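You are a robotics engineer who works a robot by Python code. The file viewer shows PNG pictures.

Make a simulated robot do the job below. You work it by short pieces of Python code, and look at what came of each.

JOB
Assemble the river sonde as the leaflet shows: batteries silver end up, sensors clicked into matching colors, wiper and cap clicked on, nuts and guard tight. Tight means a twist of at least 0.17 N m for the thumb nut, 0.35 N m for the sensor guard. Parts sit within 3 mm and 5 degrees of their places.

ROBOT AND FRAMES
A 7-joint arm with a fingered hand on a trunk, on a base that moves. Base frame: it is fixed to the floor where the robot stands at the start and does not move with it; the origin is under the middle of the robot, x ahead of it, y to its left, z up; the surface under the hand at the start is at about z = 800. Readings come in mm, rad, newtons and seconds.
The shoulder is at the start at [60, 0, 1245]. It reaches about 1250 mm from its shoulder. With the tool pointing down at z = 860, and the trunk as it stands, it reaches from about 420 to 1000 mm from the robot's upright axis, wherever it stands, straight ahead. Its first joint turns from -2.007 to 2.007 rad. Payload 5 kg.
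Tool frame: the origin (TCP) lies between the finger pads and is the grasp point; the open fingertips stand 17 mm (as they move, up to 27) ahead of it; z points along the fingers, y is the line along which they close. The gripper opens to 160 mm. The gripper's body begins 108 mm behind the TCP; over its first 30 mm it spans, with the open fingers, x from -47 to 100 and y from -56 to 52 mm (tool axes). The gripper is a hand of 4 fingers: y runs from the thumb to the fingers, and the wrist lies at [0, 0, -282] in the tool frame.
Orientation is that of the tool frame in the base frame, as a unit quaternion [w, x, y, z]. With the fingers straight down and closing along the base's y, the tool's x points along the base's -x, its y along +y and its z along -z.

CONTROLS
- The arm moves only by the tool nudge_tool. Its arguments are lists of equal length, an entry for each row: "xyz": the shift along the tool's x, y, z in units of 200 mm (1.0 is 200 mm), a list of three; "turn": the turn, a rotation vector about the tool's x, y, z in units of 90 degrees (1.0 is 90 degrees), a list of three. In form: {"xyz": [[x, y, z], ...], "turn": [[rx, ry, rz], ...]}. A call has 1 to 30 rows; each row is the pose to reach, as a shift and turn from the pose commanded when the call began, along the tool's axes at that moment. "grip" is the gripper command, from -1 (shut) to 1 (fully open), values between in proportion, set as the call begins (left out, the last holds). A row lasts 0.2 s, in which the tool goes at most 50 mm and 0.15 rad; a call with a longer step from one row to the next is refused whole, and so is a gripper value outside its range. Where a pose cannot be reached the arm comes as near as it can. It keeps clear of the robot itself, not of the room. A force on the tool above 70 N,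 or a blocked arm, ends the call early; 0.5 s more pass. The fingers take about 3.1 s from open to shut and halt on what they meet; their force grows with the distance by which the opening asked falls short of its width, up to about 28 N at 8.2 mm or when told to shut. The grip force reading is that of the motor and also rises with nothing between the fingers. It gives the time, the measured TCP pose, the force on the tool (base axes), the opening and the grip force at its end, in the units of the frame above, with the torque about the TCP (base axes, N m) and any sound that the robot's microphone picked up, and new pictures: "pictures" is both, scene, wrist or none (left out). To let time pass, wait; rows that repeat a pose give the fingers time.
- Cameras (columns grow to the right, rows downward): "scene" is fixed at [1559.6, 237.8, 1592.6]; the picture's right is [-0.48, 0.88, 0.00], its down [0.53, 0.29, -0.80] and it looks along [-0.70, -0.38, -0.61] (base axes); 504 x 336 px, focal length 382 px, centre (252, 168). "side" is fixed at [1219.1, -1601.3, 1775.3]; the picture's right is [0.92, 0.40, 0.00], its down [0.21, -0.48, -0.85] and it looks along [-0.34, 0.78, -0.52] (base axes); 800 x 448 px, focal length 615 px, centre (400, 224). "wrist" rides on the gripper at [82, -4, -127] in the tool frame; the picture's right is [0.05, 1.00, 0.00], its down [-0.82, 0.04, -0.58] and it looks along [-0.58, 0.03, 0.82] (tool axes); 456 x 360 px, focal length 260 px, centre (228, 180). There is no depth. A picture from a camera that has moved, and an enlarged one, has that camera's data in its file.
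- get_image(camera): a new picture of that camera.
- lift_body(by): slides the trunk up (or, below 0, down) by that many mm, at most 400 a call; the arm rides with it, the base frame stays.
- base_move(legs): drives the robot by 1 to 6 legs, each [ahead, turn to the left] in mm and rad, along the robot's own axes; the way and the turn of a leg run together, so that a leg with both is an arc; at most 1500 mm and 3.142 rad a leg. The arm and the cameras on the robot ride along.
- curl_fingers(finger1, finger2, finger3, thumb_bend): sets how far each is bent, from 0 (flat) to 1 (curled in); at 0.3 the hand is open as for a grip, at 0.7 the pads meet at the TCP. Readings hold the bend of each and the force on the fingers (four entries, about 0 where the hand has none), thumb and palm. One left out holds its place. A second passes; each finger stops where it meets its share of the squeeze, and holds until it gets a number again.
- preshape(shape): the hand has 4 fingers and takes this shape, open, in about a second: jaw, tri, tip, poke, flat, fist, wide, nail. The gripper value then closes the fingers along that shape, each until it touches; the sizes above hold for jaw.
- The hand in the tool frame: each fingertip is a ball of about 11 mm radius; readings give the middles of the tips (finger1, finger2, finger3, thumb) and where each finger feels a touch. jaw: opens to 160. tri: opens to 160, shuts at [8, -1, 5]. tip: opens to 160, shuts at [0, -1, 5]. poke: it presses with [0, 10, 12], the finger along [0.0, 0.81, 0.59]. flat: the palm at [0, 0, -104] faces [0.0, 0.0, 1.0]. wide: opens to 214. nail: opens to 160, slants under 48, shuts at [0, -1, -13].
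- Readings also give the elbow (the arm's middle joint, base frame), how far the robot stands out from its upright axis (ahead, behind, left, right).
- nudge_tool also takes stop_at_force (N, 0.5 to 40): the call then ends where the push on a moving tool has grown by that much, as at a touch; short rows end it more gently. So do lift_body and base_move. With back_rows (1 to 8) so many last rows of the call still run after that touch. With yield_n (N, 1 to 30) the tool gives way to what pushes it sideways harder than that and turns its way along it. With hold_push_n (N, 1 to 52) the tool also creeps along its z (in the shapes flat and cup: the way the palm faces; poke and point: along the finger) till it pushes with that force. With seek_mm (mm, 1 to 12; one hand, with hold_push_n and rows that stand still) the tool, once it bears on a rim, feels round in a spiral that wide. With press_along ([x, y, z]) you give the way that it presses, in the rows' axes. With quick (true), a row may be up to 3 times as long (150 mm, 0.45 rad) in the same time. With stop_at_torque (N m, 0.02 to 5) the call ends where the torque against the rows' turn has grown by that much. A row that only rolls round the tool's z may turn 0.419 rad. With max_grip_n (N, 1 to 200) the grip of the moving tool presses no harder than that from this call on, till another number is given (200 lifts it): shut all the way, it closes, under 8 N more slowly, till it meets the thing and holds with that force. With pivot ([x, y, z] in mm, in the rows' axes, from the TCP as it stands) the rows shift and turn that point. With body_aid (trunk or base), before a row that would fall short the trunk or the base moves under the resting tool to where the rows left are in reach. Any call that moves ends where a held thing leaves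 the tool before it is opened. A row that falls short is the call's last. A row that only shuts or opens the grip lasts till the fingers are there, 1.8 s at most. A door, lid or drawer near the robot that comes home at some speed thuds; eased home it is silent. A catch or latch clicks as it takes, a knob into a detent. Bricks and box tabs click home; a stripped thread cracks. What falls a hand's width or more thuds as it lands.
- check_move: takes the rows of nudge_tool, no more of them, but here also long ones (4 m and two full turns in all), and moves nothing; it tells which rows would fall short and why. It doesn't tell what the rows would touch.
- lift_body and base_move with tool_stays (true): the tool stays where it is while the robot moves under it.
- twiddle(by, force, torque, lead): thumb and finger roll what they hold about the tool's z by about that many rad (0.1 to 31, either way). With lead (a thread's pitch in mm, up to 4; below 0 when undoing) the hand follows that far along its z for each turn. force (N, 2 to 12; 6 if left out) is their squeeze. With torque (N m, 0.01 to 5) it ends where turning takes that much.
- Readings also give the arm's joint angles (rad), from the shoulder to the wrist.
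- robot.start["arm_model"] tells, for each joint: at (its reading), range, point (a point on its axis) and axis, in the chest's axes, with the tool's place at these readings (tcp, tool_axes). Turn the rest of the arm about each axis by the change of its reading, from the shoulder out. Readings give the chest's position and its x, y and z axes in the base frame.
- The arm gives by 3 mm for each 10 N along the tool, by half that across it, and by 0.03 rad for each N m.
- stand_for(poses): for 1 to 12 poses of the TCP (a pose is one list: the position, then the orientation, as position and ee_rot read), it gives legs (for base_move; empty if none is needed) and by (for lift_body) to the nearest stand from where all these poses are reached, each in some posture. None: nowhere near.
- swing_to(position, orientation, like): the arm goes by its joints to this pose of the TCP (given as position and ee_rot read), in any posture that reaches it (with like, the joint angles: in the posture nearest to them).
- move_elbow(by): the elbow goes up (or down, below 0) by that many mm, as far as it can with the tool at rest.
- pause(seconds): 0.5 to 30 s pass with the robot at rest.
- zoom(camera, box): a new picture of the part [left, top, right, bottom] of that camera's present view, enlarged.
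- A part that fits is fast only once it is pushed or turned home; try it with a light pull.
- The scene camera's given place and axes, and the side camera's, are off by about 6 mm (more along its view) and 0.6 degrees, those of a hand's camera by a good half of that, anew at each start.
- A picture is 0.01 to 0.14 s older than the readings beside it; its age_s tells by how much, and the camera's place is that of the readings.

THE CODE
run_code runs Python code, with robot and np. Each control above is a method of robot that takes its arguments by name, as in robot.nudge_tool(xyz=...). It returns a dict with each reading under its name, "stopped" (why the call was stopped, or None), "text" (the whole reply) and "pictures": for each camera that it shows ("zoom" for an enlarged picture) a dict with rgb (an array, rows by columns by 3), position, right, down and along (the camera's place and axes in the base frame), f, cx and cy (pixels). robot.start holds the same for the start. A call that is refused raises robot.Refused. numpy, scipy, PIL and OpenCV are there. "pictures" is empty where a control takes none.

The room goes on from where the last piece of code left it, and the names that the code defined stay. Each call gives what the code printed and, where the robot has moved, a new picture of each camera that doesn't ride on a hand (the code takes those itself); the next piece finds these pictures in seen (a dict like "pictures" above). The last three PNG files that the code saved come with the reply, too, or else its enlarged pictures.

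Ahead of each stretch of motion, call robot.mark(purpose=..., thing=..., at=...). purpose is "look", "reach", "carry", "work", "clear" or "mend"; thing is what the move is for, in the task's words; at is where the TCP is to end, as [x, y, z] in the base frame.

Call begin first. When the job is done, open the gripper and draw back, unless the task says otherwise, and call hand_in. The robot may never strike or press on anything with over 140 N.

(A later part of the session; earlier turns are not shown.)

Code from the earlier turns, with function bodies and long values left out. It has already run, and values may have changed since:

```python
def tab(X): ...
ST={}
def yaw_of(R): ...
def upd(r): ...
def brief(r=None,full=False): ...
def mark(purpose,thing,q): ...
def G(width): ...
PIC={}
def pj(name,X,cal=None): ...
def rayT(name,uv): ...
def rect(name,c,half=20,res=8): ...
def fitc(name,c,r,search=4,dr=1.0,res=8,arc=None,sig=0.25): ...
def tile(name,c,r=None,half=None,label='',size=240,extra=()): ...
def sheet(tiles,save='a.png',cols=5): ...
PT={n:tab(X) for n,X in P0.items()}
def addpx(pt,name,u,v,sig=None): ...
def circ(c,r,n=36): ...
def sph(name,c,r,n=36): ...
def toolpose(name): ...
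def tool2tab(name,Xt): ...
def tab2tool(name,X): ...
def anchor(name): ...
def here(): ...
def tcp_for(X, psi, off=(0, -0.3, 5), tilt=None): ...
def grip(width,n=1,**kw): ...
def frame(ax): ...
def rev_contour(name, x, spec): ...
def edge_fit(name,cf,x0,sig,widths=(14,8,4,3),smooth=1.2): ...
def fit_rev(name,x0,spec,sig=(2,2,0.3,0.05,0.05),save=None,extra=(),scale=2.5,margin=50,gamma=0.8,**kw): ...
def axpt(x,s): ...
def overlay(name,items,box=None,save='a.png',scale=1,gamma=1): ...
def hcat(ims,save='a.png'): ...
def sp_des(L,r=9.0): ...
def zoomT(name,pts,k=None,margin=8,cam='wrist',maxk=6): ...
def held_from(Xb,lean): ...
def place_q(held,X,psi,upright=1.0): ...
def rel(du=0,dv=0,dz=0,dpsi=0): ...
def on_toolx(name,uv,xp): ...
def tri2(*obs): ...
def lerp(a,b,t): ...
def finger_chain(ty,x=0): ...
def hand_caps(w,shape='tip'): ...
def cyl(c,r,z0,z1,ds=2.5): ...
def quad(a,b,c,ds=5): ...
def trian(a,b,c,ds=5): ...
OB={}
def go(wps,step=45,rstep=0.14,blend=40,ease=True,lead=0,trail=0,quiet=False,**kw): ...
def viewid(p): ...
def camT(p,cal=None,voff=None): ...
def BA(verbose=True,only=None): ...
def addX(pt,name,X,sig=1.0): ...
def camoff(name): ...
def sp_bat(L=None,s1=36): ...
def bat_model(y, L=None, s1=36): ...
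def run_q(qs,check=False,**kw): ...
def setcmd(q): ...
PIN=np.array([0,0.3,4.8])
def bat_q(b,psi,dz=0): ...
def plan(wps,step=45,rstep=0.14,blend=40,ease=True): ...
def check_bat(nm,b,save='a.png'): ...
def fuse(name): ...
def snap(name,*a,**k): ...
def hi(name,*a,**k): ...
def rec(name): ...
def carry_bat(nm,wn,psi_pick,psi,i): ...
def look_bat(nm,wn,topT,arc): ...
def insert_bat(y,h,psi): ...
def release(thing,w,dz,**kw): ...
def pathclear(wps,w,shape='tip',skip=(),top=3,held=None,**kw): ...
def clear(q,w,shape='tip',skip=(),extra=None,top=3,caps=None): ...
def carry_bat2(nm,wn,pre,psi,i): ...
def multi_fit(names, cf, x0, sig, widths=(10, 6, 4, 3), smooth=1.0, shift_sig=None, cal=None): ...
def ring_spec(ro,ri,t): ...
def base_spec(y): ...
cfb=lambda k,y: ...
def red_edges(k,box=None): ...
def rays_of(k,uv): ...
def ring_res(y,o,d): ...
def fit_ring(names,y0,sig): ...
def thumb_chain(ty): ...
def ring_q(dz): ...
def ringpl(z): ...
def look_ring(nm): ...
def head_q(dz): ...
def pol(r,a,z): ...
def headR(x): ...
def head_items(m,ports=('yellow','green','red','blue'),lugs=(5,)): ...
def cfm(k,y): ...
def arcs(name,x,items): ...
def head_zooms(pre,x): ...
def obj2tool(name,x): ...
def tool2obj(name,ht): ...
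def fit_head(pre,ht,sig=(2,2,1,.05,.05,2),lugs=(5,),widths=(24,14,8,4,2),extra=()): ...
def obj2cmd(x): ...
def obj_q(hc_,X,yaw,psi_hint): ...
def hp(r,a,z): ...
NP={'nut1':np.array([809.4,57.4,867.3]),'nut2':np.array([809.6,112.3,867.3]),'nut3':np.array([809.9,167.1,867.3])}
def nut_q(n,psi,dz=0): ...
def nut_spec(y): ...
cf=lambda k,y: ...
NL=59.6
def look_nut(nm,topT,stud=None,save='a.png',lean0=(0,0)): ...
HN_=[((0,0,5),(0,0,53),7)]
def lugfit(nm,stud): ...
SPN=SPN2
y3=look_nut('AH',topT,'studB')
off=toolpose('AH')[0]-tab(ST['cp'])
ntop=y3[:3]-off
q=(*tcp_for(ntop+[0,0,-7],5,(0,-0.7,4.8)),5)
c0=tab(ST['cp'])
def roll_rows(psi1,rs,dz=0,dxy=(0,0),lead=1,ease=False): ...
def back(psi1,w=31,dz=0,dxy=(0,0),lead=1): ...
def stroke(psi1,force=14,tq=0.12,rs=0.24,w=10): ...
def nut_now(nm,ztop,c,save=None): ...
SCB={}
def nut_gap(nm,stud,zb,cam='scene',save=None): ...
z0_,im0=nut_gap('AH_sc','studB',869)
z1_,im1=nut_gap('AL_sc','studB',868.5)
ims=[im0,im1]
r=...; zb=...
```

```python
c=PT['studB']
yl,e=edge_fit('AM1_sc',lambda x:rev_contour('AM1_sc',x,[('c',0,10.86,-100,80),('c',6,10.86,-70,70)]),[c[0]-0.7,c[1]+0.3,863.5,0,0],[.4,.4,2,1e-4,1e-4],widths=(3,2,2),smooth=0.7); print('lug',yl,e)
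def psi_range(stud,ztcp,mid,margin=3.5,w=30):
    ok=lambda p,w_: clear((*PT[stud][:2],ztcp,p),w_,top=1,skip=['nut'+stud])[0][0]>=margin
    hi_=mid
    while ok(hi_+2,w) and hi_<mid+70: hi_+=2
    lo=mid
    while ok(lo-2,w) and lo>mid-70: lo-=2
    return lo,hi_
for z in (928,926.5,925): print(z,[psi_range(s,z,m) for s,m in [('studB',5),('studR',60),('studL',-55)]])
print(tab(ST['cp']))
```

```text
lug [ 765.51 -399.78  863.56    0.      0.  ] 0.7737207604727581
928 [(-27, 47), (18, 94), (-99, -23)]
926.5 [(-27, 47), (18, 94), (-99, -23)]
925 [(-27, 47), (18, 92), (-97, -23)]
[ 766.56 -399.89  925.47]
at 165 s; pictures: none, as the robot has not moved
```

```python
def stroke(psi1,force=14,tq=0.12,rs=0.32,w=10,quiet=False):
    p0=ST['psi']; r=run_q(roll_rows(psi1,rs),grip=G(w),max_grip_n=force,stop_at_torque=tq)
    if not quiet or r['stopped']: print('  stroke %.1f -> %.1f'%(p0,yaw_of(ST['R'])),'t',r['time_s'],'F',r['ft_force'],'T',r['wrist_torque'],'w',r['gripper_width'],'ff',r['finger forces'],r['stopped'],[l for l in r['text'].split('\n') if 'sound' in l or 'heard' in l])
    return r
def back(psi1,w=30,dz=0,dxy=(0,0),lead=1):
    r=run_q(roll_rows(psi1,0.41,dz,dxy,lead),grip=G(w))
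    if r['stopped'] or max(r['finger forces'])>0.6: print('  back: contact?',r['stopped'],r['finger forces'],r['gripper_width'])
    return r
def run_strokes(n,lo,hi_,first_dz=0):
    for i in range(n):
        back(hi_,dz=(first_dz if i==0 else 0)-(hi_-lo)/360); r=stroke(lo)
        if r['stopped']: return True
    return False
done=run_strokes(11,-26,46,first_dz=1.0)
zb,im=nut_gap('AN_sc','studB',864.8,save='a.png')
```

```text
stroke 46.0 -> -26.5 t 169.6 F [1.6, -2.1, -1.0] T [-0.02, 0.0, 0.0] w 22.4 ff [0.0, 12.0, 0.0, 0.1, 11.8, 0.1] None []
  stroke 46.0 -> -26.2 t 173.8 F [-2.5, 0.2, 0.5] T [-0.08, 0.04, -0.02] w 21.7 ff [0.0, 12.8, 0.0, 0.0, 10.5, 0.0] None []
  stroke 46.0 -> -26.6 t 178.2 F [2.1, -1.8, -0.3] T [-0.06, 0.03, 0.0] w 19.7 ff [0.0, 12.3, 0.0, 0.0, 12.3, 0.1] None []
  stroke 46.0 -> -26.3 t 182.7 F [1.4, -0.8, -0.5] T [-0.06, 0.02, 0.01] w 20.6 ff [0.0, 12.6, 0.0, 0.1, 11.8, 0.0] None []
  stroke 46.0 -> -26.5 t 187.4 F [-2.0, -1.5, 0.6] T [-0.03, 0.01, 0.02] w 21.0 ff [0.1, 13.0, 0.0, 0.0, 11.1, 0.1] None []
  stroke 46.0 -> -26.2 t 191.9 F [-0.3, -0.8, 0.0] T [0.04, -0.03, -0.01] w 21.6 ff [0.0, 12.1, 0.0, 0.0, 11.9, 0.0] None []
  stroke 46.0 -> -26.3 t 196.6 F [2.4, -2.6, -0.2] T [-0.03, 0.02, -0.01] w 19.0 ff [0.0, 13.6, 0.1, 0.0, 12.9, 0.0] None []
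  stroke 46.0 -> -26.6 t 200.9 F [1.9, -2.5, -0.6] T [-0.05, 0.01, 0.0] w 20.8 ff [0.1, 12.4, 0.0, 0.0, 12.4, 0.0] None []
  stroke 46.0 -> -26.3 t 205.3 F [1.7, 1.5, -0.5] T [0.03, 0.0, 0.01] w 22.4 ff [0.1, 11.1, 0.0, 0.1, 13.3, 0.0] None []
  stroke 46.0 -> -26.6 t 209.6 F [1.9, -3.0, 1.1] T [-0.03, -0.06, 0.04] w 20.1 ff [0.0, 13.1, 0.0, 0.1, 12.3, 0.0] None []
  stroke 46.0 -> -26.2 t 213.9 F [1.3, 1.0, 0.2] T [0.01, 0.01, 0.03] w 21.5 ff [0.0, 10.9, 0.0, 0.1, 12.4, 0.1] None []
  nut bottom z 864.76 lateral -0.08 0.24
at 214 s; pictures: scene, side, a.png
```

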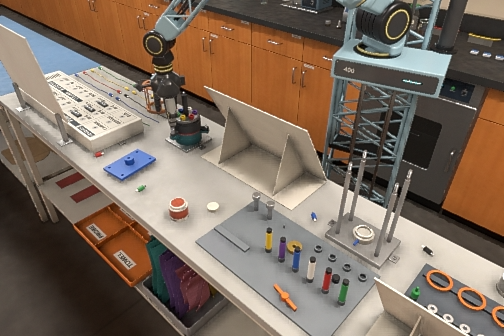

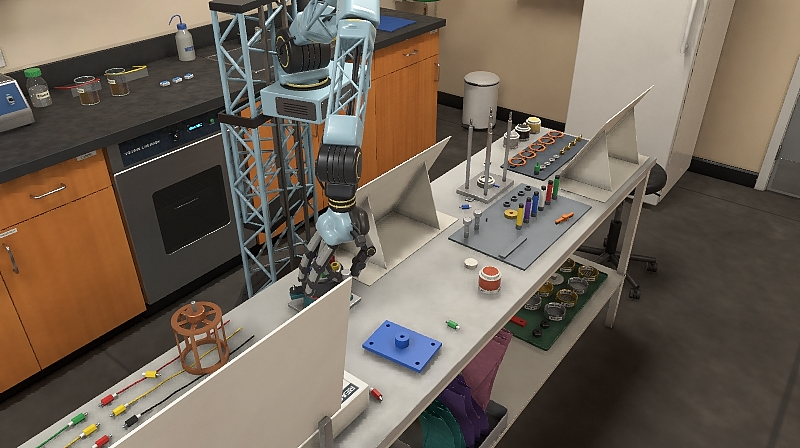

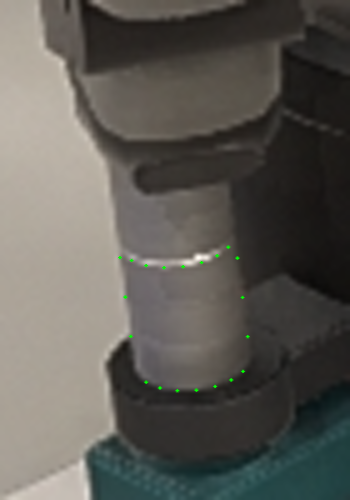

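```python
done=run_strokes(9,-26,46)
print(ST['r']['text'])
zb,im=nut_gap('AO_sc','studB',863.7,save='a.png')
```

```text
stroke 46.0 -> -26.1 t 218.5 F [-2.0, -1.5, 0.4] T [-0.02, 0.05, 0.05] w 22.8 ff [0.0, 12.5, 0.0, 0.1, 10.2, 0.1] None []
  stroke 46.0 -> -26.2 t 222.7 F [1.0, 0.1, -0.8] T [-0.03, 0.0, 0.13] w 18.2 ff [0.0, 12.6, 0.0, 0.1, 13.1, 0.1] None []
  stroke 46.0 -> -25.9 t 227.5 F [-1.8, 0.9, -0.2] T [-0.04, 0.01, 0.18] w 19.1 ff [0.0, 13.2, 0.0, 0.0, 12.8, 0.1] stopped in row 5: the torque grew by the amount asked; the commanded pose is now the measured one []
time_s: 227.5
position: [636.3, -584.2, 923.0]
ee_rot: [0.003, 0.937, -0.349, -0.002]
ft_force: [-1.8, 0.9, -0.2]
wrist_torque: [-0.04, 0.01, 0.18]
gripper_width: 19.1
grasp_force: 14.0
shape: tip
bend: [0.26, 0.65, 0.27, 0.65]
finger forces: [0.0, 13.2, 0.0, 0.0, 12.8, 0.1]
fingertips: [[30.0, 95.7, 4.4], [-1.1, 19.8, 5.5], [-29.6, 95.0, 3.6], [0.1, -21.7, 4.2]]
touch: [-, [-0.1, 11.8, 6.7], -, [0.0, -12.4, 4.2]]
joint angles: [0.616, 0.918, -0.457, 1.604, 0.532, 0.749, 0.969]
elbow: [531.3, -259.3, 1515.9]
joints allow a turn about the tool's z of: [2.443, -5.061]
trunk travel left (down, up): [-600.0, 390.0]
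robot x, y, heading: [135.7, 2.8, -0.002]
stands out: [587.0, 310.0, 350.0, 693.0]
chest position: [140.2, 0.1, 1243.6]
chest axes: [[1.0, 0.0002, 0.0], [-0.0002, 1.0, 0.0001], [0.0, -0.0001, 1.0]]
stopped in row 5: the torque grew by the amount asked; the commanded pose is now the measured one
  nut bottom z 864.41 lateral -0.05 0.23
at 228 s; pictures: scene, side, a.png
```

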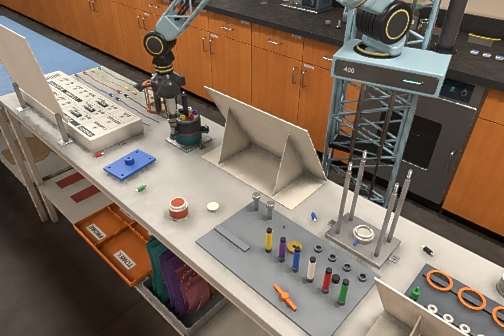

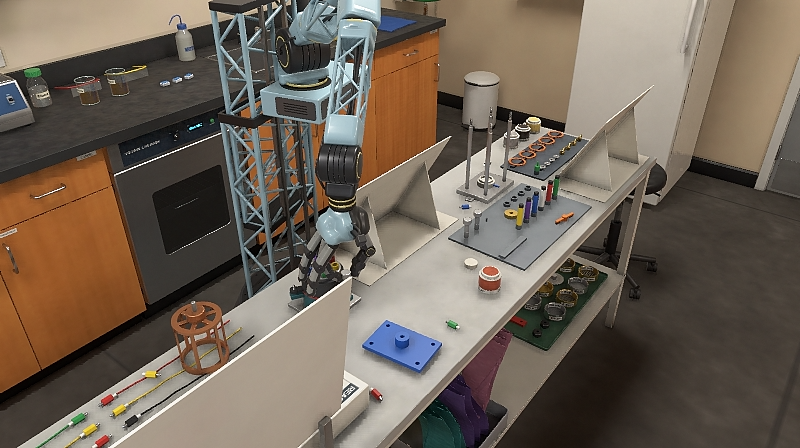

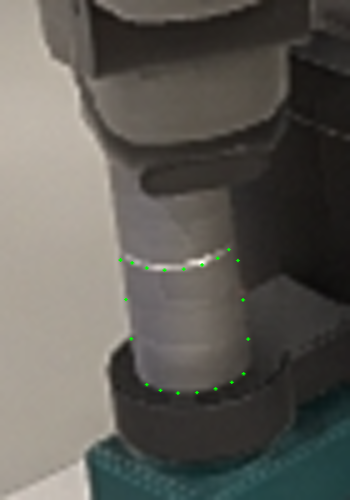

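```python
def facet(nm,c,ztop):
    # angle (mod 30 deg) of the knob's 12 corners
    snap(nm); zoomT(nm,circ([c[0],c[1],ztop],16)); 
    y,e=fit_rev(nm,[c[0],c[1],ztop,0,0],SPN[:2]+SPN[5:],sig=(1.5,1.5,.01,1e-4,1e-4),widths=(16,8,5))
    return np.ascontiguousarray(rect(nm,y[:3],16,12))
def tighten(lo,start,tq=0.24,force=26):
    back(start)
    r=run_q(roll_rows(lo,0.05),grip=G(8),max_grip_n=force,stop_at_torque=tq)
    print('  tighten %.1f -> %.1f'%(start,yaw_of(ST['R'])),'T',r['wrist_torque'],'F',r['ft_force'],'ff',r['finger forces'],r['stopped']); 
    for l in r['text'].split('\n'):
        if 'sound' in l or 'heard' in l or 'mean' in l: print(l)
    return r
imA=facet('AP',PT['studB'],924)
r=tighten(-24,30); print(r['text'])
imB=facet('AQ',PT['studB'],924); hcat([imA,imB])
```

```text
tighten 30.0 -> 25.3 T [-0.03, -0.04, 0.16] F [-1.5, 0.4, -0.3] ff [0.1, 23.9, 0.0, 0.0, 24.9, 0.0] stopped in row 5: the torque grew by the amount asked; the commanded pose is now the measured one
time_s: 231.6
position: [636.7, -584.5, 923.0]
ee_rot: [0.003, 0.996, 0.09, 0.0]
ft_force: [-1.5, 0.4, -0.3]
wrist_torque: [-0.03, -0.04, 0.16]
gripper_width: 19.6
grasp_force: 26.4
shape: tip
bend: [0.23, 0.66, 0.25, 0.65]
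finger forces: [0.1, 23.9, 0.0, 0.0, 24.9, 0.0]
fingertips: [[30.0, 99.7, 1.5], [-0.2, 20.2, 6.4], [-30.4, 97.1, 3.8], [-0.1, -21.3, 3.8]]
touch: [-, [-1.1, 13.1, 6.0], -, [1.2, -11.5, 3.7]]
joint angles: [0.757, 0.876, -0.246, 1.607, 0.297, 0.691, 0.241]
elbow: [493.4, -292.3, 1530.2]
joints allow a turn about the tool's z of: [3.316, -4.189]
trunk travel left (down, up): [-599.0, 391.0]
robot x, y, heading: [135.7, 2.8, -0.002]
stands out: [602.0, 310.0, 350.0, 700.0]
chest position: [140.3, 0.1, 1243.6]
chest axes: [[1.0, 0.0002, -0.0002], [-0.0002, 1.0, 0.0001], [0.0002, -0.0001, 1.0]]
stopped in row 5: the torque grew by the amount asked; the commanded pose is now the measured one
at 232 s; pictures: scene, side, a.png
```

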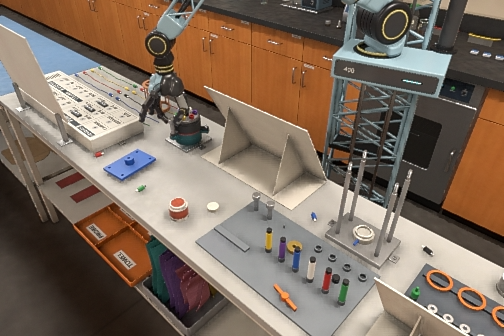

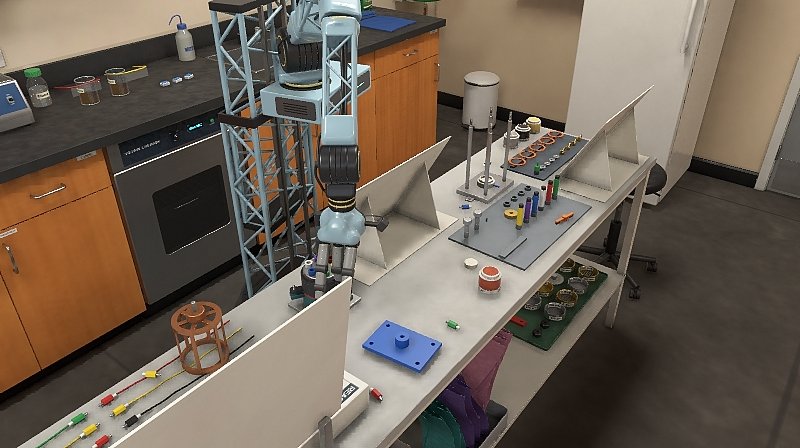

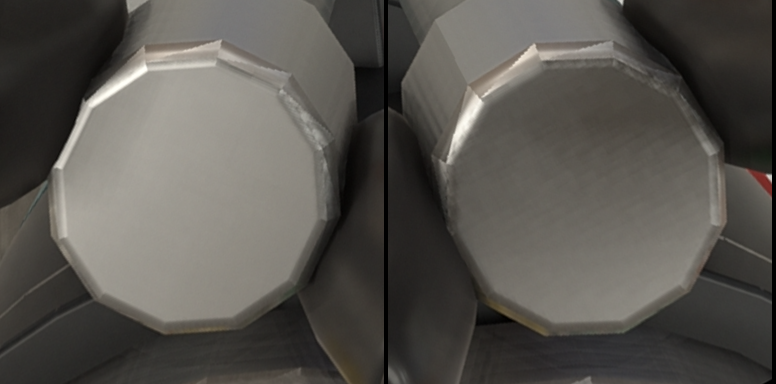

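```python
def twist_more(deg,tq=0.25):
    rows=roll_rows(ST['psi']-deg,0.03,lead=0); r=run_q(rows+[rows[-1]],stop_at_torque=tq)
    print('  twist ->%.1f'%yaw_of(ST['R']),'T',r['wrist_torque'],'F',r['ft_force'],r['stopped'],[l for l in r['text'].split('\n') if 'sound' in l or 'heard' in l or 'mean' in l]); return r
r=twist_more(3)
imC=facet('AR',PT['studB'],924); hcat([imA,imB,imC])
```

```text
twist ->23.0 T [0.02, -0.05, 0.38] F [-0.3, 1.5, 0.5] None []
at 232 s; pictures: scene, side, a.png
```

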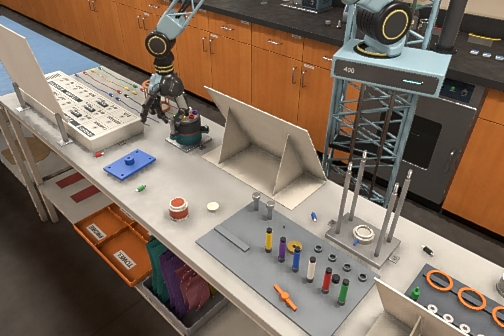

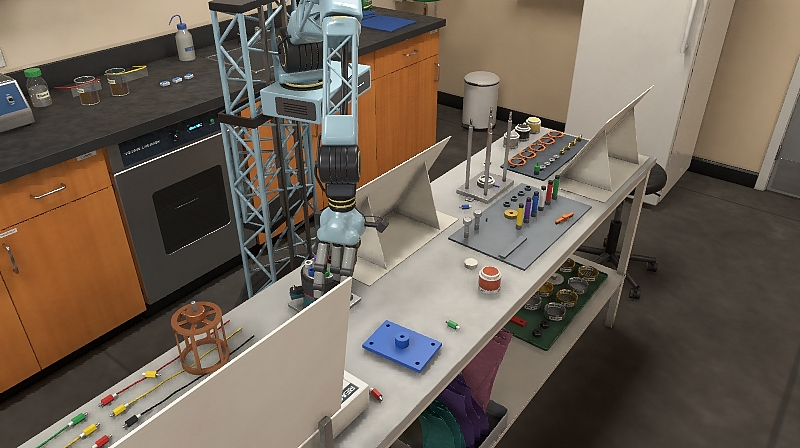

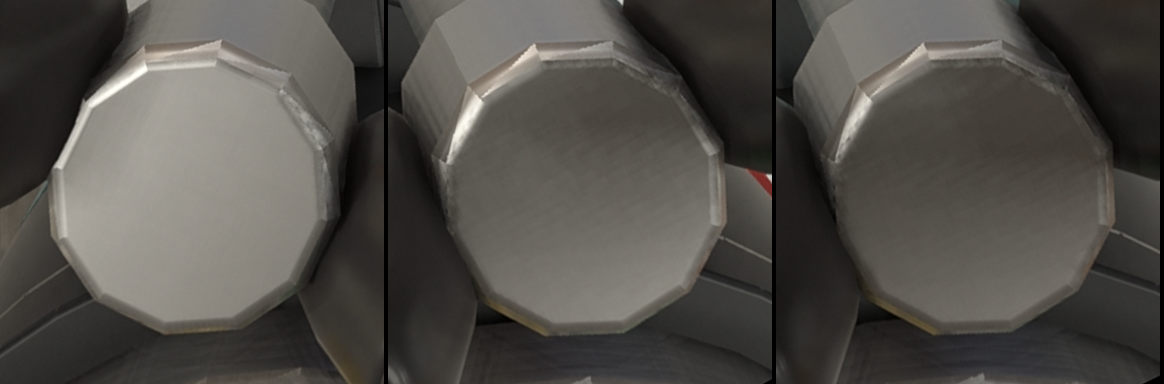

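```python
OB['nutB']=np.vstack([cyl(PT['studB'],12.6,911,924),cyl(PT['studB'],7,864,911)])
release('thumb nut 1',36,35)
PINN=np.array([0,-0.6,4.8])
def nut_q(n,psi,dz=0): return (*tcp_for(NP[n]+[0,0.8,-7+dz],psi,PINN),psi)
psi=45
wps=[(830,-380,990,25),(880,-100,980,38),(830,95,950,psi),nut_q('nut2',psi,42),nut_q('nut2',psi)]
bl=[50,100,50,22]
pc=pathclear(wps,37,blend=bl,top=5,skip=['nut2']); print(pc)
assert pc[0][0]>5
mark('reach','thumb nut 2',nut_q('nut2',psi))
go(wps,blend=bl,step=[45,48,45,32,20])
def check_nut(nm,n):
    zoomT(nm,np.vstack([circ(NP[n],24),circ(NP[n]+[0,0,-60],10)])); rec(nm)
    y,e=fit_rev(nm,[*NP[n],0,0],SPN,sig=(2,2,.2,.003,.003),widths=(20,12,6,3),save='a.png',margin=100,scale=1.8); t=tab2tool(nm,y[:3]); print('nut in tool',t,e); return t
topT=check_nut('AS','nut2')
```

```text
t 234.2 tab [ 766.35 -400.81  956.7 ] yaw 22.34 zax [-0.003, 0.001, -1.0] F [-0.1, -0.3, -1.0] T [0.05, 0.03, 0.03] w 37.3 gf 0.1 stop None
   > joints allow a turn about the tool's z of: [3.142, -4.189]
[(16.2, 'nut1', 'f0', [810.0, 113.0, 865.0, 45.0]), (24.5, 'nutB', 'f0', [772.0, -398.0, 961.0, 23.0]), (37.6, 'port_yellow', 't0', [772.0, -398.0, 961.0, 23.0]), (40.6, 'tray', 'o', [810.0, 113.0, 865.0, 45.0]), (45.0, 'hbody', 't0', [772.0, -398.0, 961.0, 23.0])]
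t 238.0 tab [811.22 114.05 864.3 ] yaw 44.91 zax [-0.001, -0.003, -1.0] F [0.7, 0.1, -0.9] T [0.0, -0.01, -0.02] w 37.3 gf 0.2 stop None
   > joints allow a turn about the tool's z of: [2.967, -4.887]
AS cmd [810.02 112.68 865.1 ] read-cmd [ 1.2   1.37 -0.8 ] cam-cmd [0.76 0.13 0.62] yaw err -0.05 zax [-0.0002, -0.0034, -1.0]
nut in tool [-1.08 -0.23 -2.18] 0.3897504068480055
at 238 s; pictures: scene, side, a.png
```

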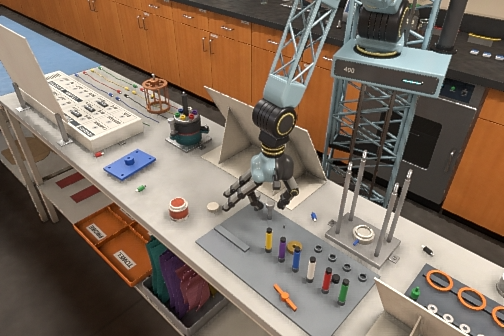

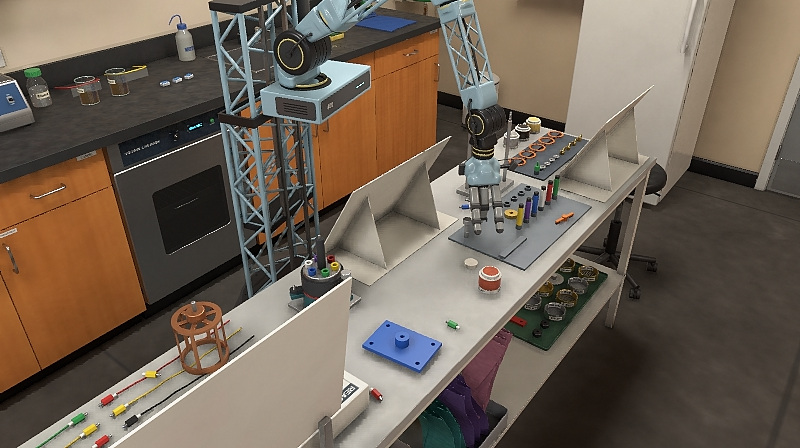

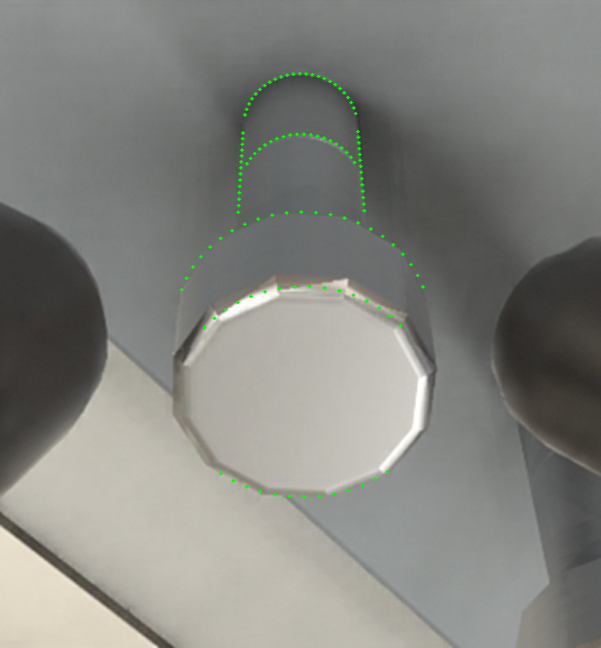

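```python
def look_nut(nm,topT,stud=None,save='a.png',lean0=(0,0),zsig=0.3):
    snap(nm); top=tool2tab(nm,topT); rec(nm)
    P=[circ(top,14),circ(top+[0,0,-64],9)]+([circ(PT[stud],6),circ(PT[stud]+[0,0,-18],11)] if stud else [])
    zoomT(nm,np.vstack(P),margin=4)
    y,e=fit_rev(nm,[*top,*lean0],SPN,sig=(2,2,zsig,.05,.05),widths=(22,12,6,3)); bot=axpt(y,NL)
    print('top tool',tab2tool(nm,y[:3]),'lean',np.round(y[3:5],4).tolist(),'bottom',bot,e)
    ex=[circ([*PT[stud][:2],876.6],2.2,14),circ([*PT[stud][:2],864],10.86,36)] if stud else []
    overlay(nm,[rev_contour(nm,y,SPN)[0]]+ex,save=save,scale=2,gamma=0.75); return y
grip(0,max_grip_n=16)
y1=look_nut('AT',topT,save='b.png')
mark('carry','thumb nut 2',tcp_for([*PT['studR'][:2],921],60,PIN))
r=go([rel(dz=20)],step=5,ease=False); print(r['finger forces'])
y2=look_nut('AU',topT,zsig=2)
```

```text
t 239.5 tab [811.28 113.85 864.4 ] yaw 44.91 zax [-0.001, -0.003, -1.0] F [0.4, -0.5, -0.5] T [-0.03, -0.01, 0.0] w 20.0 gf 15.9 stop None
   > mean force: [0.36, -0.19, 0.17]
   > touch: [-, [-0.5, 11.0, 6.9], -, [-0.3, -12.9, 2.8]]
   > joints allow a turn about the tool's z of: [2.967, -4.887]
   tips [0.2, 18.5, 6.2] [0.4, -23.0, 2.8] [0.0, 14.2, 0.1, 0.1, 13.8, 0.1]
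AT cmd [810.02 112.68 865.1 ] read-cmd [ 1.25  1.18 -0.7 ] cam-cmd [0.8  0.04 0.66] yaw err -0.06 zax [0.0007, -0.0032, -1.0]
top tool [-1.67 -1.55 -2.09] lean [0.0094, -0.0069] bottom [808.99 112.6  807.58] 0.43197869067007816
t 240.7 tab [811.43 113.27 886.1 ] yaw 44.91 zax [0.001, -0.002, -1.0] F [-0.2, -0.1, 0.0] T [-0.02, 0.03, 0.0] w 19.6 gf 16.4 stop None
   > touch: [-, [0.5, 11.6, 5.8], -, [-0.3, -13.3, 5.0]]
   > joints allow a turn about the tool's z of: [2.967, -4.887]
[0.1, 14.1, 0.0, 0.1, 14.1, 0.1]
AU cmd [810.02 112.68 885.1 ] read-cmd [1.41 0.6  1.  ] cam-cmd [ 1.4   1.88 -0.41] yaw err -0.04 zax [0.0028, -0.0007, -1.0]
top tool [-1.68 -1.52 -1.76] lean [0.0094, 0.0003] bottom [809.25 113.41 827.45] 0.30243987173209896
at 241 s; pictures: scene, side, b.png, a.png
```

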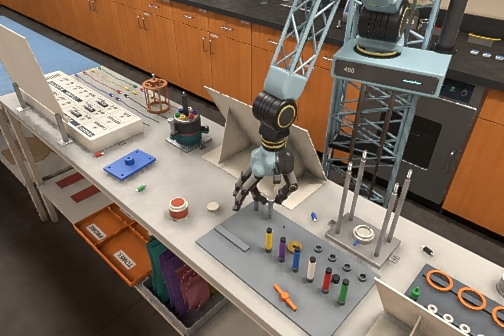

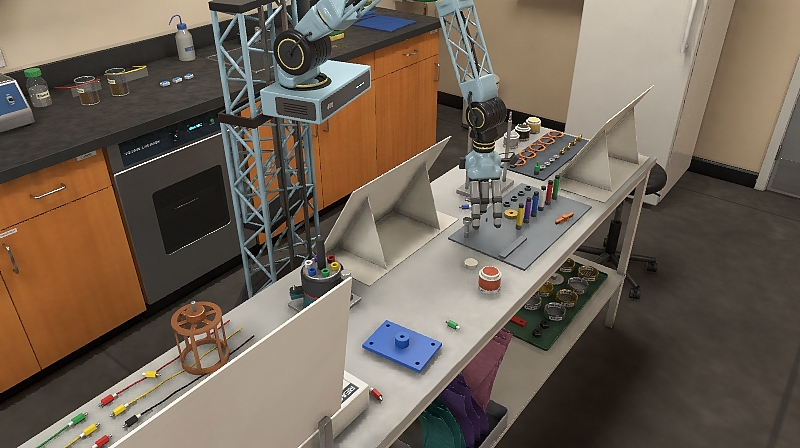

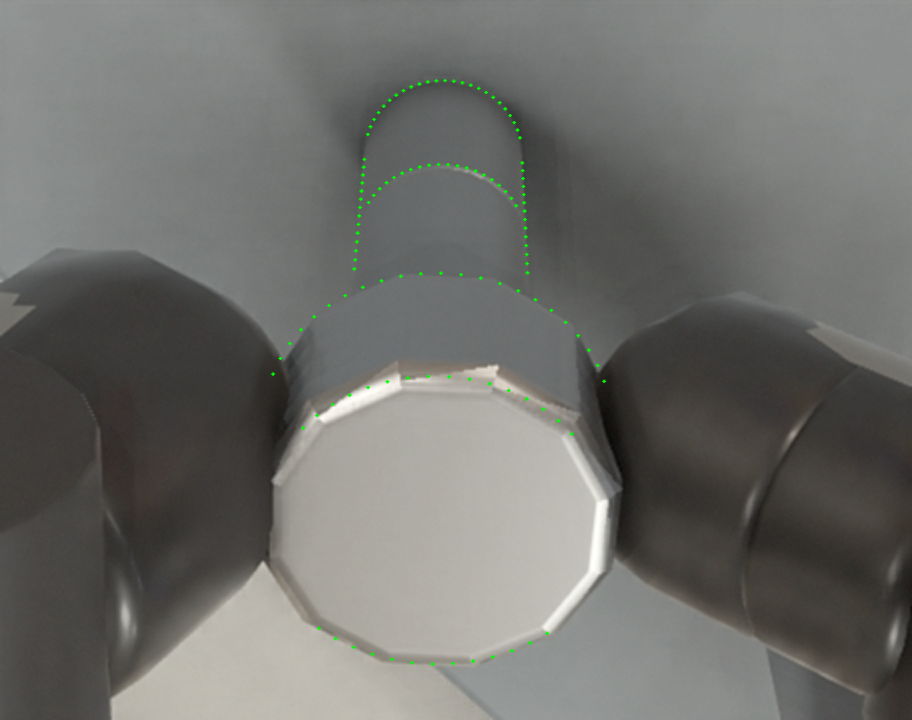

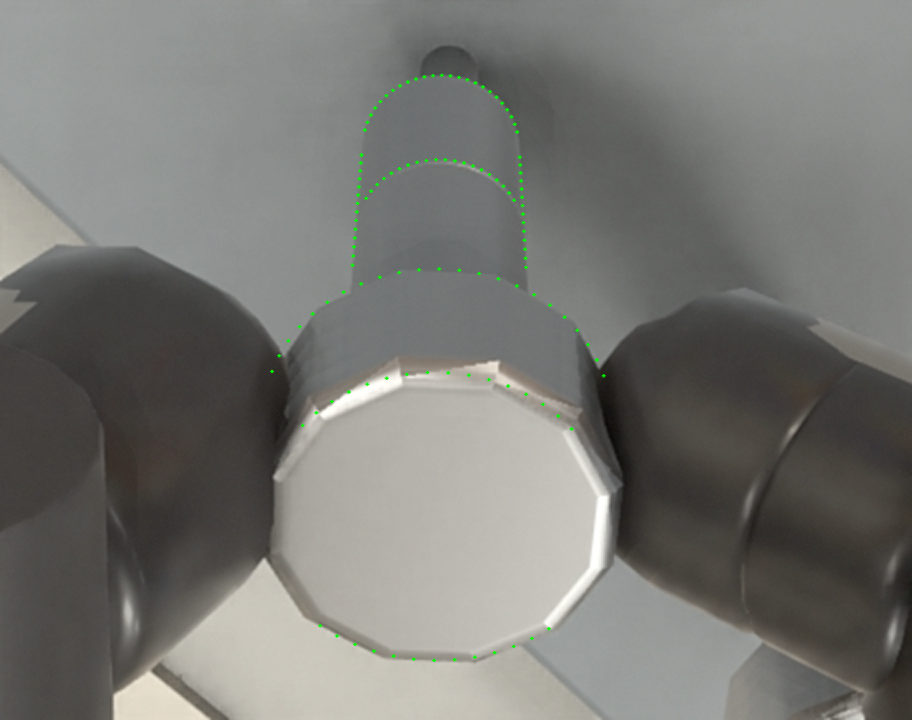

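```python
topT=tab2tool('AU',y2[:3]); held=held_from(axpt(y2,NL),y2[3:5]); OB.pop('nut2')
c0=tab(ST['cp']); psi=84
hov=place_q(held,[*PT['studR'][:2],876.6+12],psi); tl_=hov[4]
wps=[(c0[0],c0[1],935,45),(865,30,985,48),(885,-200,1000,55),(830,-470,1000,70,tl_),(690,-510,990,psi,tl_),(hov[0],hov[1]-3,hov[2]+22,psi,tl_),hov]
bl=[25,50,100,70,30,15]
pc=pathclear(wps,24,blend=bl,top=6,skip=['tray'],held=HN_); print(pc); assert pc[0][0]>5
go(wps,blend=bl,step=[30,45,48,48,42,30,18])
y2=look_nut('AV',topT,'studR',zsig=1)
```

```text
[(12.9, 'hbody', 'held', [660.0, -470.0, 946.0, 84.0]), (21.8, 'port_blue', 'f0', [660.0, -470.0, 946.0, 84.0]), (24.3, 'nut1', 'f0', [810.0, 113.0, 892.0, 45.0]), (24.5, 'port_green', 'o', [660.0, -470.0, 946.0, 84.0]), (26.7, 'post', 'o', [660.0, -470.0, 946.0, 84.0]), (34.0, 'port_white', 'held', [661.0, -473.0, 963.0, 84.0])]
t 245.5 tab [ 659.67 -468.63  944.7 ] yaw 83.65 zax [-0.005, -0.006, -1.0] F [-0.6, -0.6, -1.1] T [0.01, 0.01, 0.05] w 19.7 gf 16.0 stop None
   > touch: [-, [0.3, 10.3, 6.5], -, [-0.4, -12.6, 3.7]]
   > joints allow a turn about the tool's z of: [4.538, -2.967]
AV cmd [ 660.26 -469.7   946.24] read-cmd [-0.59  1.06 -1.54] cam-cmd [ 1.1   0.73 -2.54] yaw err -0.29 zax [-0.0048, -0.0045, -1.0]
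top tool [-2.22 -1.2  -0.57] lean [-0.0094, 0.0063] bottom [ 658.44 -470.79  885.87] 0.4223757208792262
at 245 s; pictures: scene, side, a.png
```

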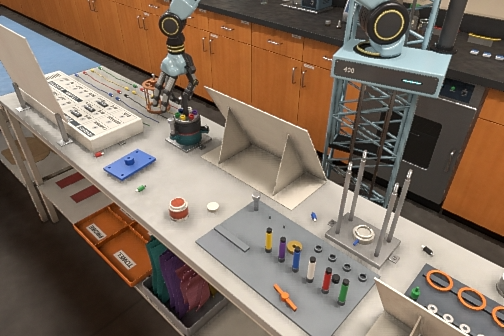

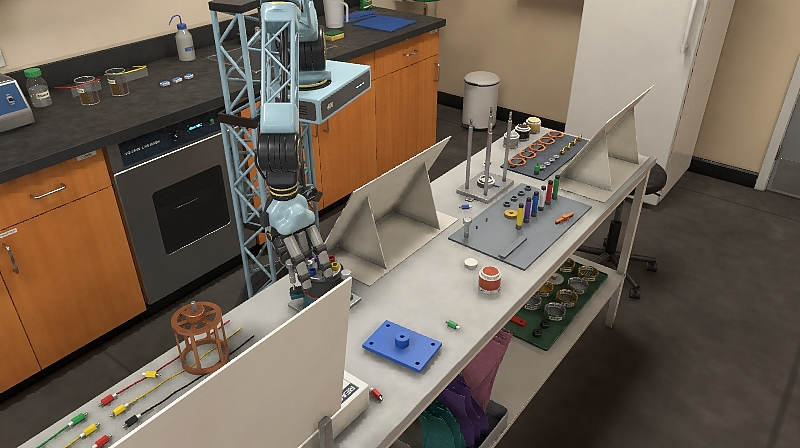

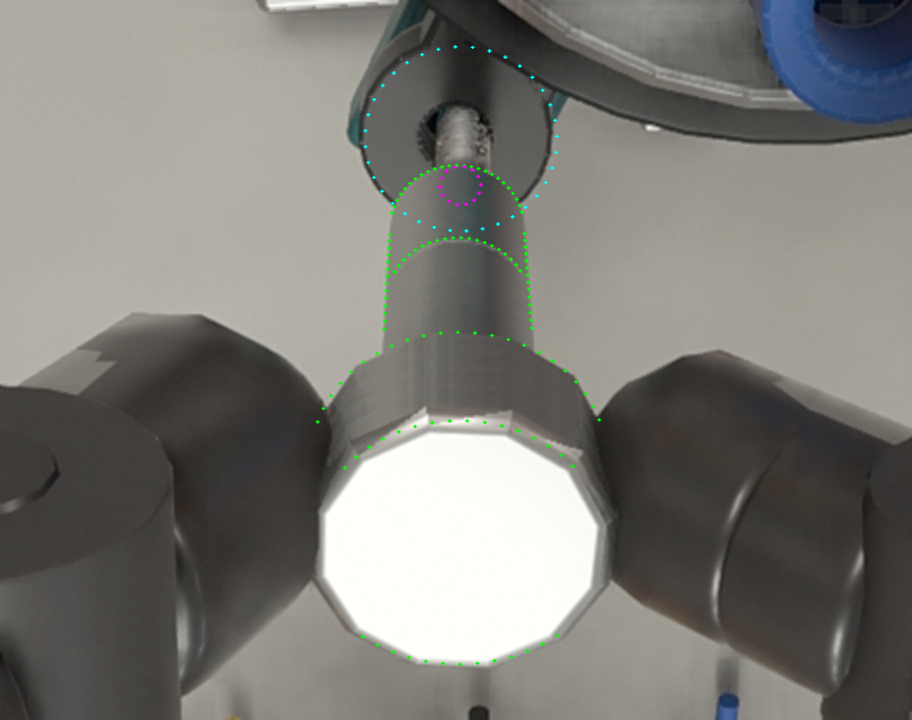

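```python
def seat_nut(y,stud,psi,dxy=(0,0)):
    st=np.array([PT[stud][0]+dxy[0],PT[stud][1]+dxy[1],876.6]); held=held_from(axpt(y,NL),y[3:5])
    qa=place_q(held,st+[0,0,3],psi); qb=place_q(held,st+[0,0,-13],psi)
    r=go([qa,qb],step=3,rstep=0.02,ease=False,blend=1,stop_at_force=3); print(r['finger forces'])
    return look_nut('AW'+stud,tab2tool(LASTN,y[:3]),stud,zsig=0.5)
LASTN='AV'
y3=seat_nut(y2,'studR',84,(0,-0.2))
zb,im=nut_gap('AW_sd','studR',867.5,cam='side',save='b.png')
```

```text
t 247.7 tab [ 659.6  -468.76  926.1 ] yaw 83.81 zax [-0.0, -0.013, -1.0] F [2.3, -2.8, -1.4] T [-0.06, -0.03, 0.02] w 19.4 gf 16.3 stop stopped in row 8: the force on the tool changed by as much as was asked; the commanded pose now lies on the row's line, as far along as the tool got
   > touch: [-, [0.4, 11.2, 6.6], -, [-0.8, -12.9, 3.4]]
   > joints allow a turn about the tool's z of: [4.538, -2.967]
   > stopped in row 8: the force on the tool changed by as much as was asked; the commanded pose now lies on the row's line, as far along as the tool got
[0.0, 15.8, 0.0, 0.1, 13.5, 0.1]
AWstudR cmd [ 660.04 -468.7   926.09] read-cmd [-0.44 -0.06  0.01] cam-cmd [-0.66  1.2   0.25] yaw err -0.29 zax [0.0017, -0.0115, -0.9999]
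top tool [-2.46 -1.01 -0.33] lean [0.0042, 0.0036] bottom [ 658.64 -470.43  866.93] 0.538954732673892
  nut bottom z 867.86 lateral 0.20 0.24
at 248 s; pictures: scene, side, a.png, b.png
```

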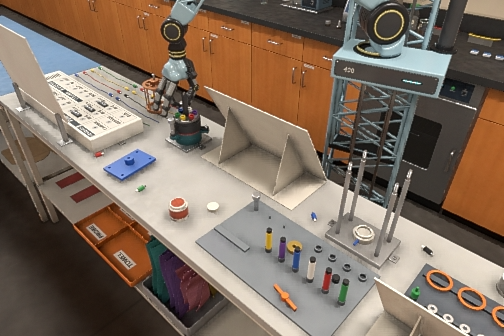

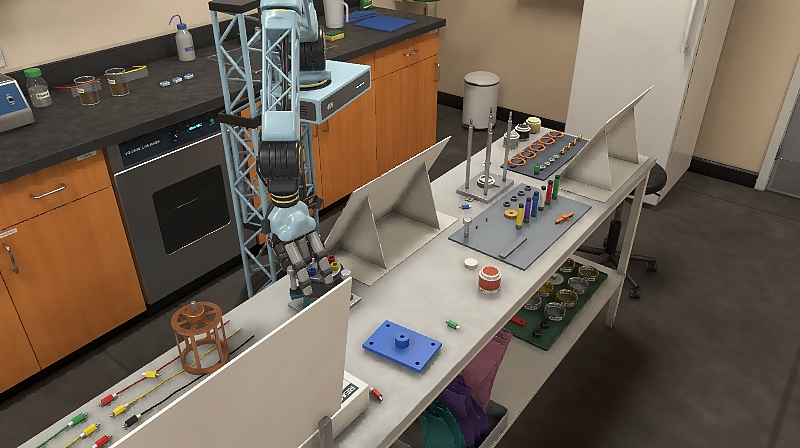

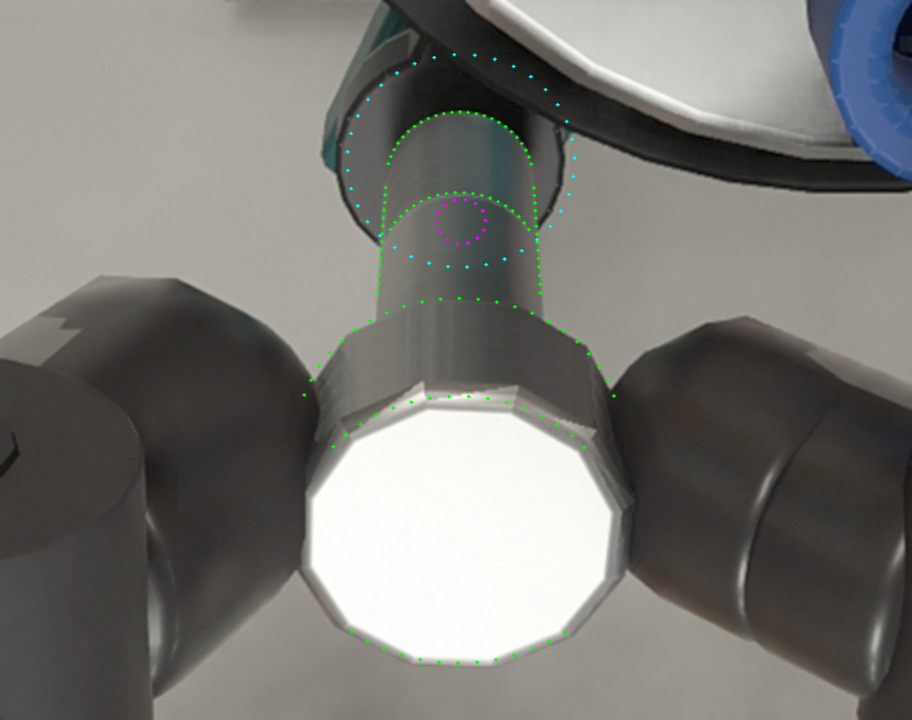

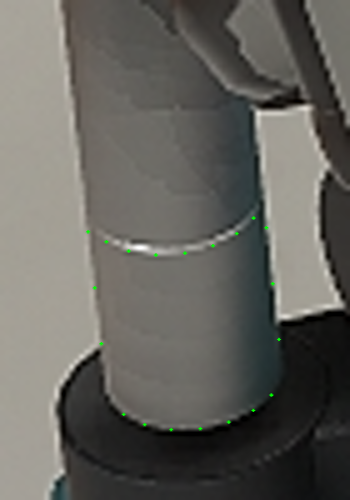

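```python
q=(658.9,-470.5,927.6,91)
mark('work','thumb nut 2',q)
go([q],lead=1,grip=G(30),step=8,rstep=0.1,ease=False)
yN=nut_now('AX',927.5,PT['studR'],'b.png')
r=stroke(19); done=bool(r['stopped'])
if not done: done=run_strokes(5,19,91)
zb,im=nut_gap('AY_sd','studR',866.7,cam='side',save='a.png')
```

```text
t 249.6 tab [ 658.96 -469.86  928.4 ] yaw 90.87 zax [-0.003, 0.002, -1.0] F [0.0, 0.1, 0.4] T [0.01, -0.03, 0.0] w 31.0 gf 0.0 stop None
   > joints allow a turn about the tool's z of: [4.712, -2.967]
  nut top [ 659.17 -471.34  926.29] tool [-1.16  0.37  1.68] 0.45690832560375666
  stroke 91.0 -> 18.6 t 251.7 F [1.4, 0.8, 0.6] T [-0.07, -0.01, 0.03] w 20.2 ff [0.0, 12.4, 0.0, 0.1, 13.5, 0.0] None []
  stroke 91.0 -> 18.6 t 256.0 F [1.7, -0.4, 0.4] T [-0.03, 0.0, 0.01] w 20.7 ff [0.0, 12.7, 0.0, 0.0, 12.0, 0.1] None []
  stroke 91.0 -> 18.7 t 260.4 F [-0.4, 1.9, 0.6] T [0.01, -0.02, 0.04] w 20.1 ff [0.1, 12.0, 0.0, 0.0, 13.8, 0.0] None []
  stroke 91.0 -> 18.7 t 265.0 F [0.1, 2.5, 0.2] T [-0.01, -0.04, -0.01] w 21.5 ff [0.0, 10.6, 0.0, 0.0, 13.2, 0.0] None []
  stroke 91.0 -> 18.7 t 269.2 F [2.4, -0.3, -0.2] T [-0.06, -0.01, 0.01] w 20.1 ff [0.1, 13.5, 0.1, 0.0, 12.4, 0.0] None []
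  stroke 91.0 -> 18.6 t 273.7 F [1.0, 1.4, 0.5] T [-0.05, 0.02, 0.03] w 20.5 ff [0.1, 11.2, 0.0, 0.0, 12.5, 0.1] None []
  nut bottom z 866.73 lateral 0.18 0.22
at 274 s; pictures: scene, side, b.png, a.png
```

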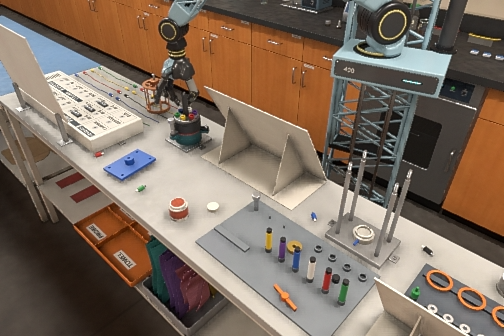

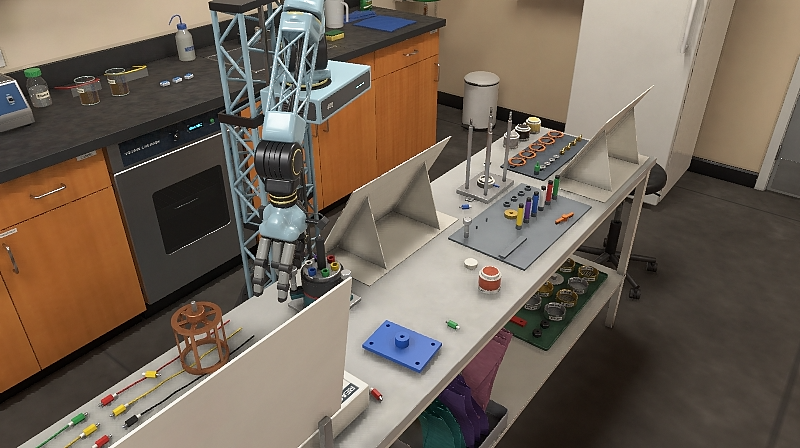

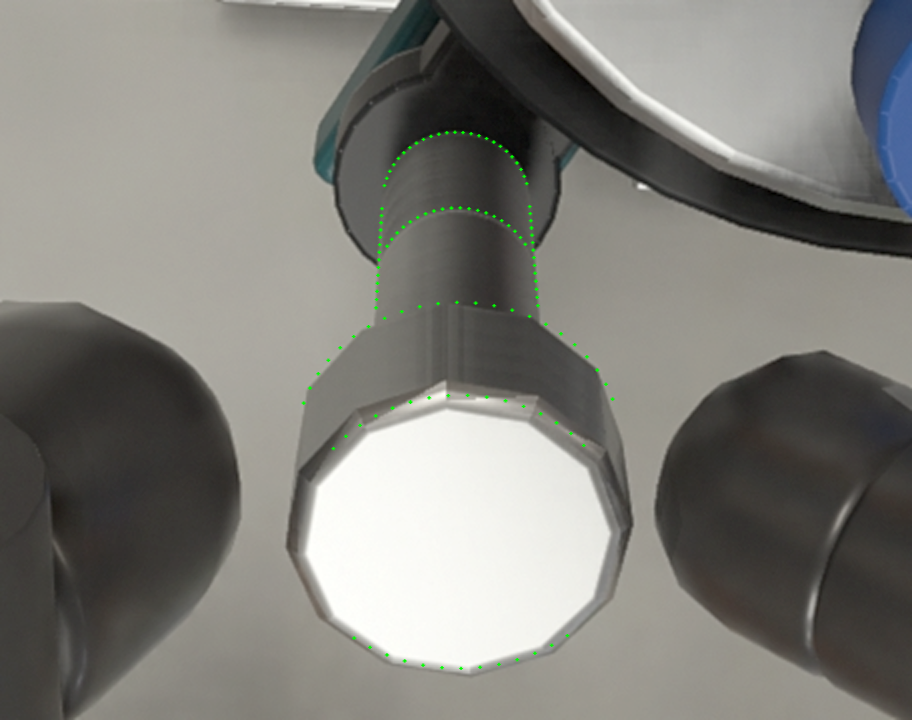

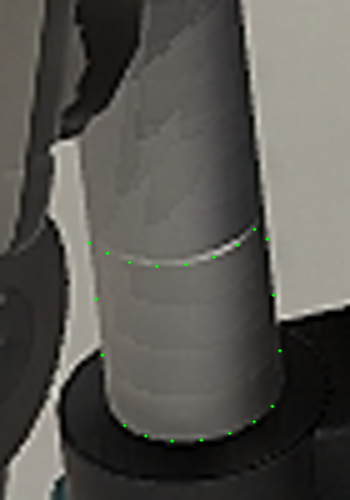

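```python
def run_strokes(n,lo,hi_,first_dz=0):
    for i in range(n):
        back(hi_,dz=(first_dz if i==0 else 0)-(hi_-lo)/360); r=stroke(lo,tq=0.10)
        if r['stopped'] or r['wrist_torque'][2]>0.11: return True
    return False
done=run_strokes(13,19,91,first_dz=-0.5)
zb,im=nut_gap('AZ_sd','studR',864.7,cam='side',save='a.png')
```

```text
stroke 91.0 -> 18.3 t 277.9 F [1.9, 1.3, -0.4] T [0.01, -0.04, 0.04] w 22.8 ff [0.1, 10.8, 0.0, 0.0, 12.5, 0.0] None []
  stroke 91.0 -> 18.8 t 282.5 F [0.0, 2.7, 0.3] T [-0.04, -0.02, 0.0] w 20.5 ff [0.0, 11.7, 0.0, 0.0, 13.4, 0.0] None []
  stroke 91.0 -> 18.6 t 287.0 F [1.2, 1.1, 0.7] T [-0.02, 0.02, 0.02] w 21.6 ff [0.0, 10.9, 0.0, 0.1, 11.7, 0.1] None []
  stroke 91.0 -> 18.4 t 291.4 F [1.7, 0.9, 0.2] T [-0.02, -0.01, 0.01] w 22.5 ff [0.0, 11.0, 0.0, 0.0, 11.9, 0.0] None []
  stroke 91.0 -> 18.4 t 295.4 F [0.6, 0.5, 0.4] T [-0.01, 0.0, 0.03] w 23.3 ff [0.0, 10.6, 0.0, 0.1, 11.7, 0.0] None []
  stroke 91.0 -> 18.7 t 299.6 F [-0.6, 0.4, 0.6] T [-0.01, 0.03, 0.02] w 21.2 ff [0.0, 10.8, 0.0, 0.0, 12.1, 0.1] None []
  stroke 91.0 -> 18.8 t 304.2 F [0.4, -0.7, -0.5] T [-0.08, 0.02, 0.04] w 20.9 ff [0.1, 12.1, 0.0, 0.0, 11.3, 0.0] None []
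  stroke 91.0 -> 18.8 t 308.8 F [0.9, 2.8, -0.1] T [-0.02, -0.02, -0.01] w 20.7 ff [0.0, 11.5, 0.1, 0.0, 13.3, 0.1] None []
  stroke 91.0 -> 18.6 t 312.9 F [1.0, 2.3, -0.2] T [0.01, -0.02, -0.02] w 22.4 ff [0.1, 10.7, 0.0, 0.0, 12.3, 0.0] None []
  stroke 91.0 -> 18.4 t 317.1 F [1.7, 1.5, -0.4] T [-0.01, -0.03, 0.1] w 19.6 ff [0.1, 12.3, 0.0, 0.0, 13.7, 0.0] None []
  stroke 91.0 -> 18.7 t 321.9 F [-3.4, 0.1, 0.5] T [-0.03, 0.0, 0.1] w 18.6 ff [0.0, 12.1, 0.0, 0.1, 14.3, 0.0] stopped in row 5: the torque grew by the amount asked; the commanded pose is now the measured one []
  nut bottom z 864.77 lateral 0.16 0.22
at 322 s; pictures: scene, side, a.png
```

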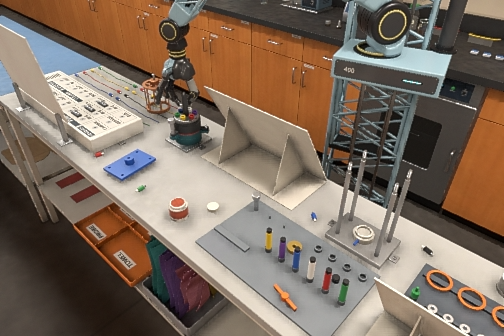

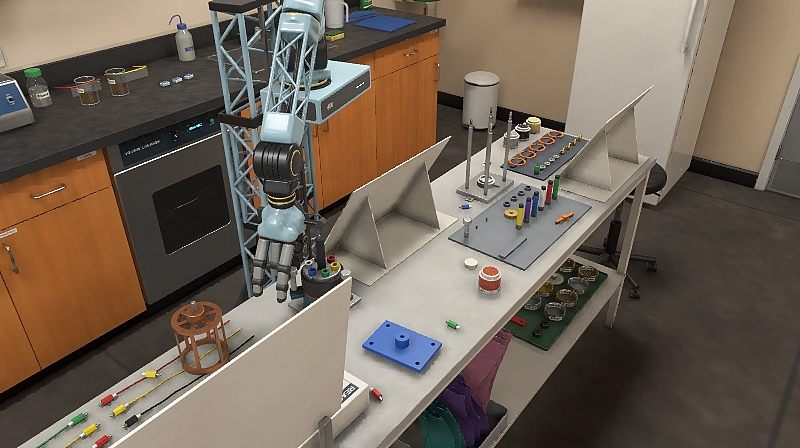

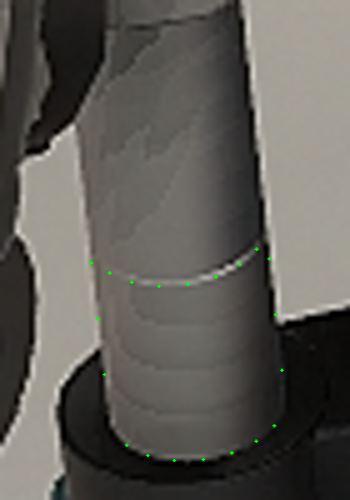

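```python
r=tighten(20,50)
if r['stopped'] and r['wrist_torque'][2]<0.25: r=twist_more(np.clip((0.29-r['wrist_torque'][2])/0.075,1,3))
```

```text
tighten 50.0 -> 38.8 T [-0.01, -0.01, 0.16] F [-3.9, -0.2, 1.0] ff [0.0, 21.2, 0.0, 0.0, 25.5, 0.1] stopped in row 6: the torque grew by the amount asked; the commanded pose is now the measured one
  twist ->36.9 T [-0.05, -0.01, 0.25] F [-3.6, -0.9, 0.8] None []
at 328 s; pictures: scene, side
```

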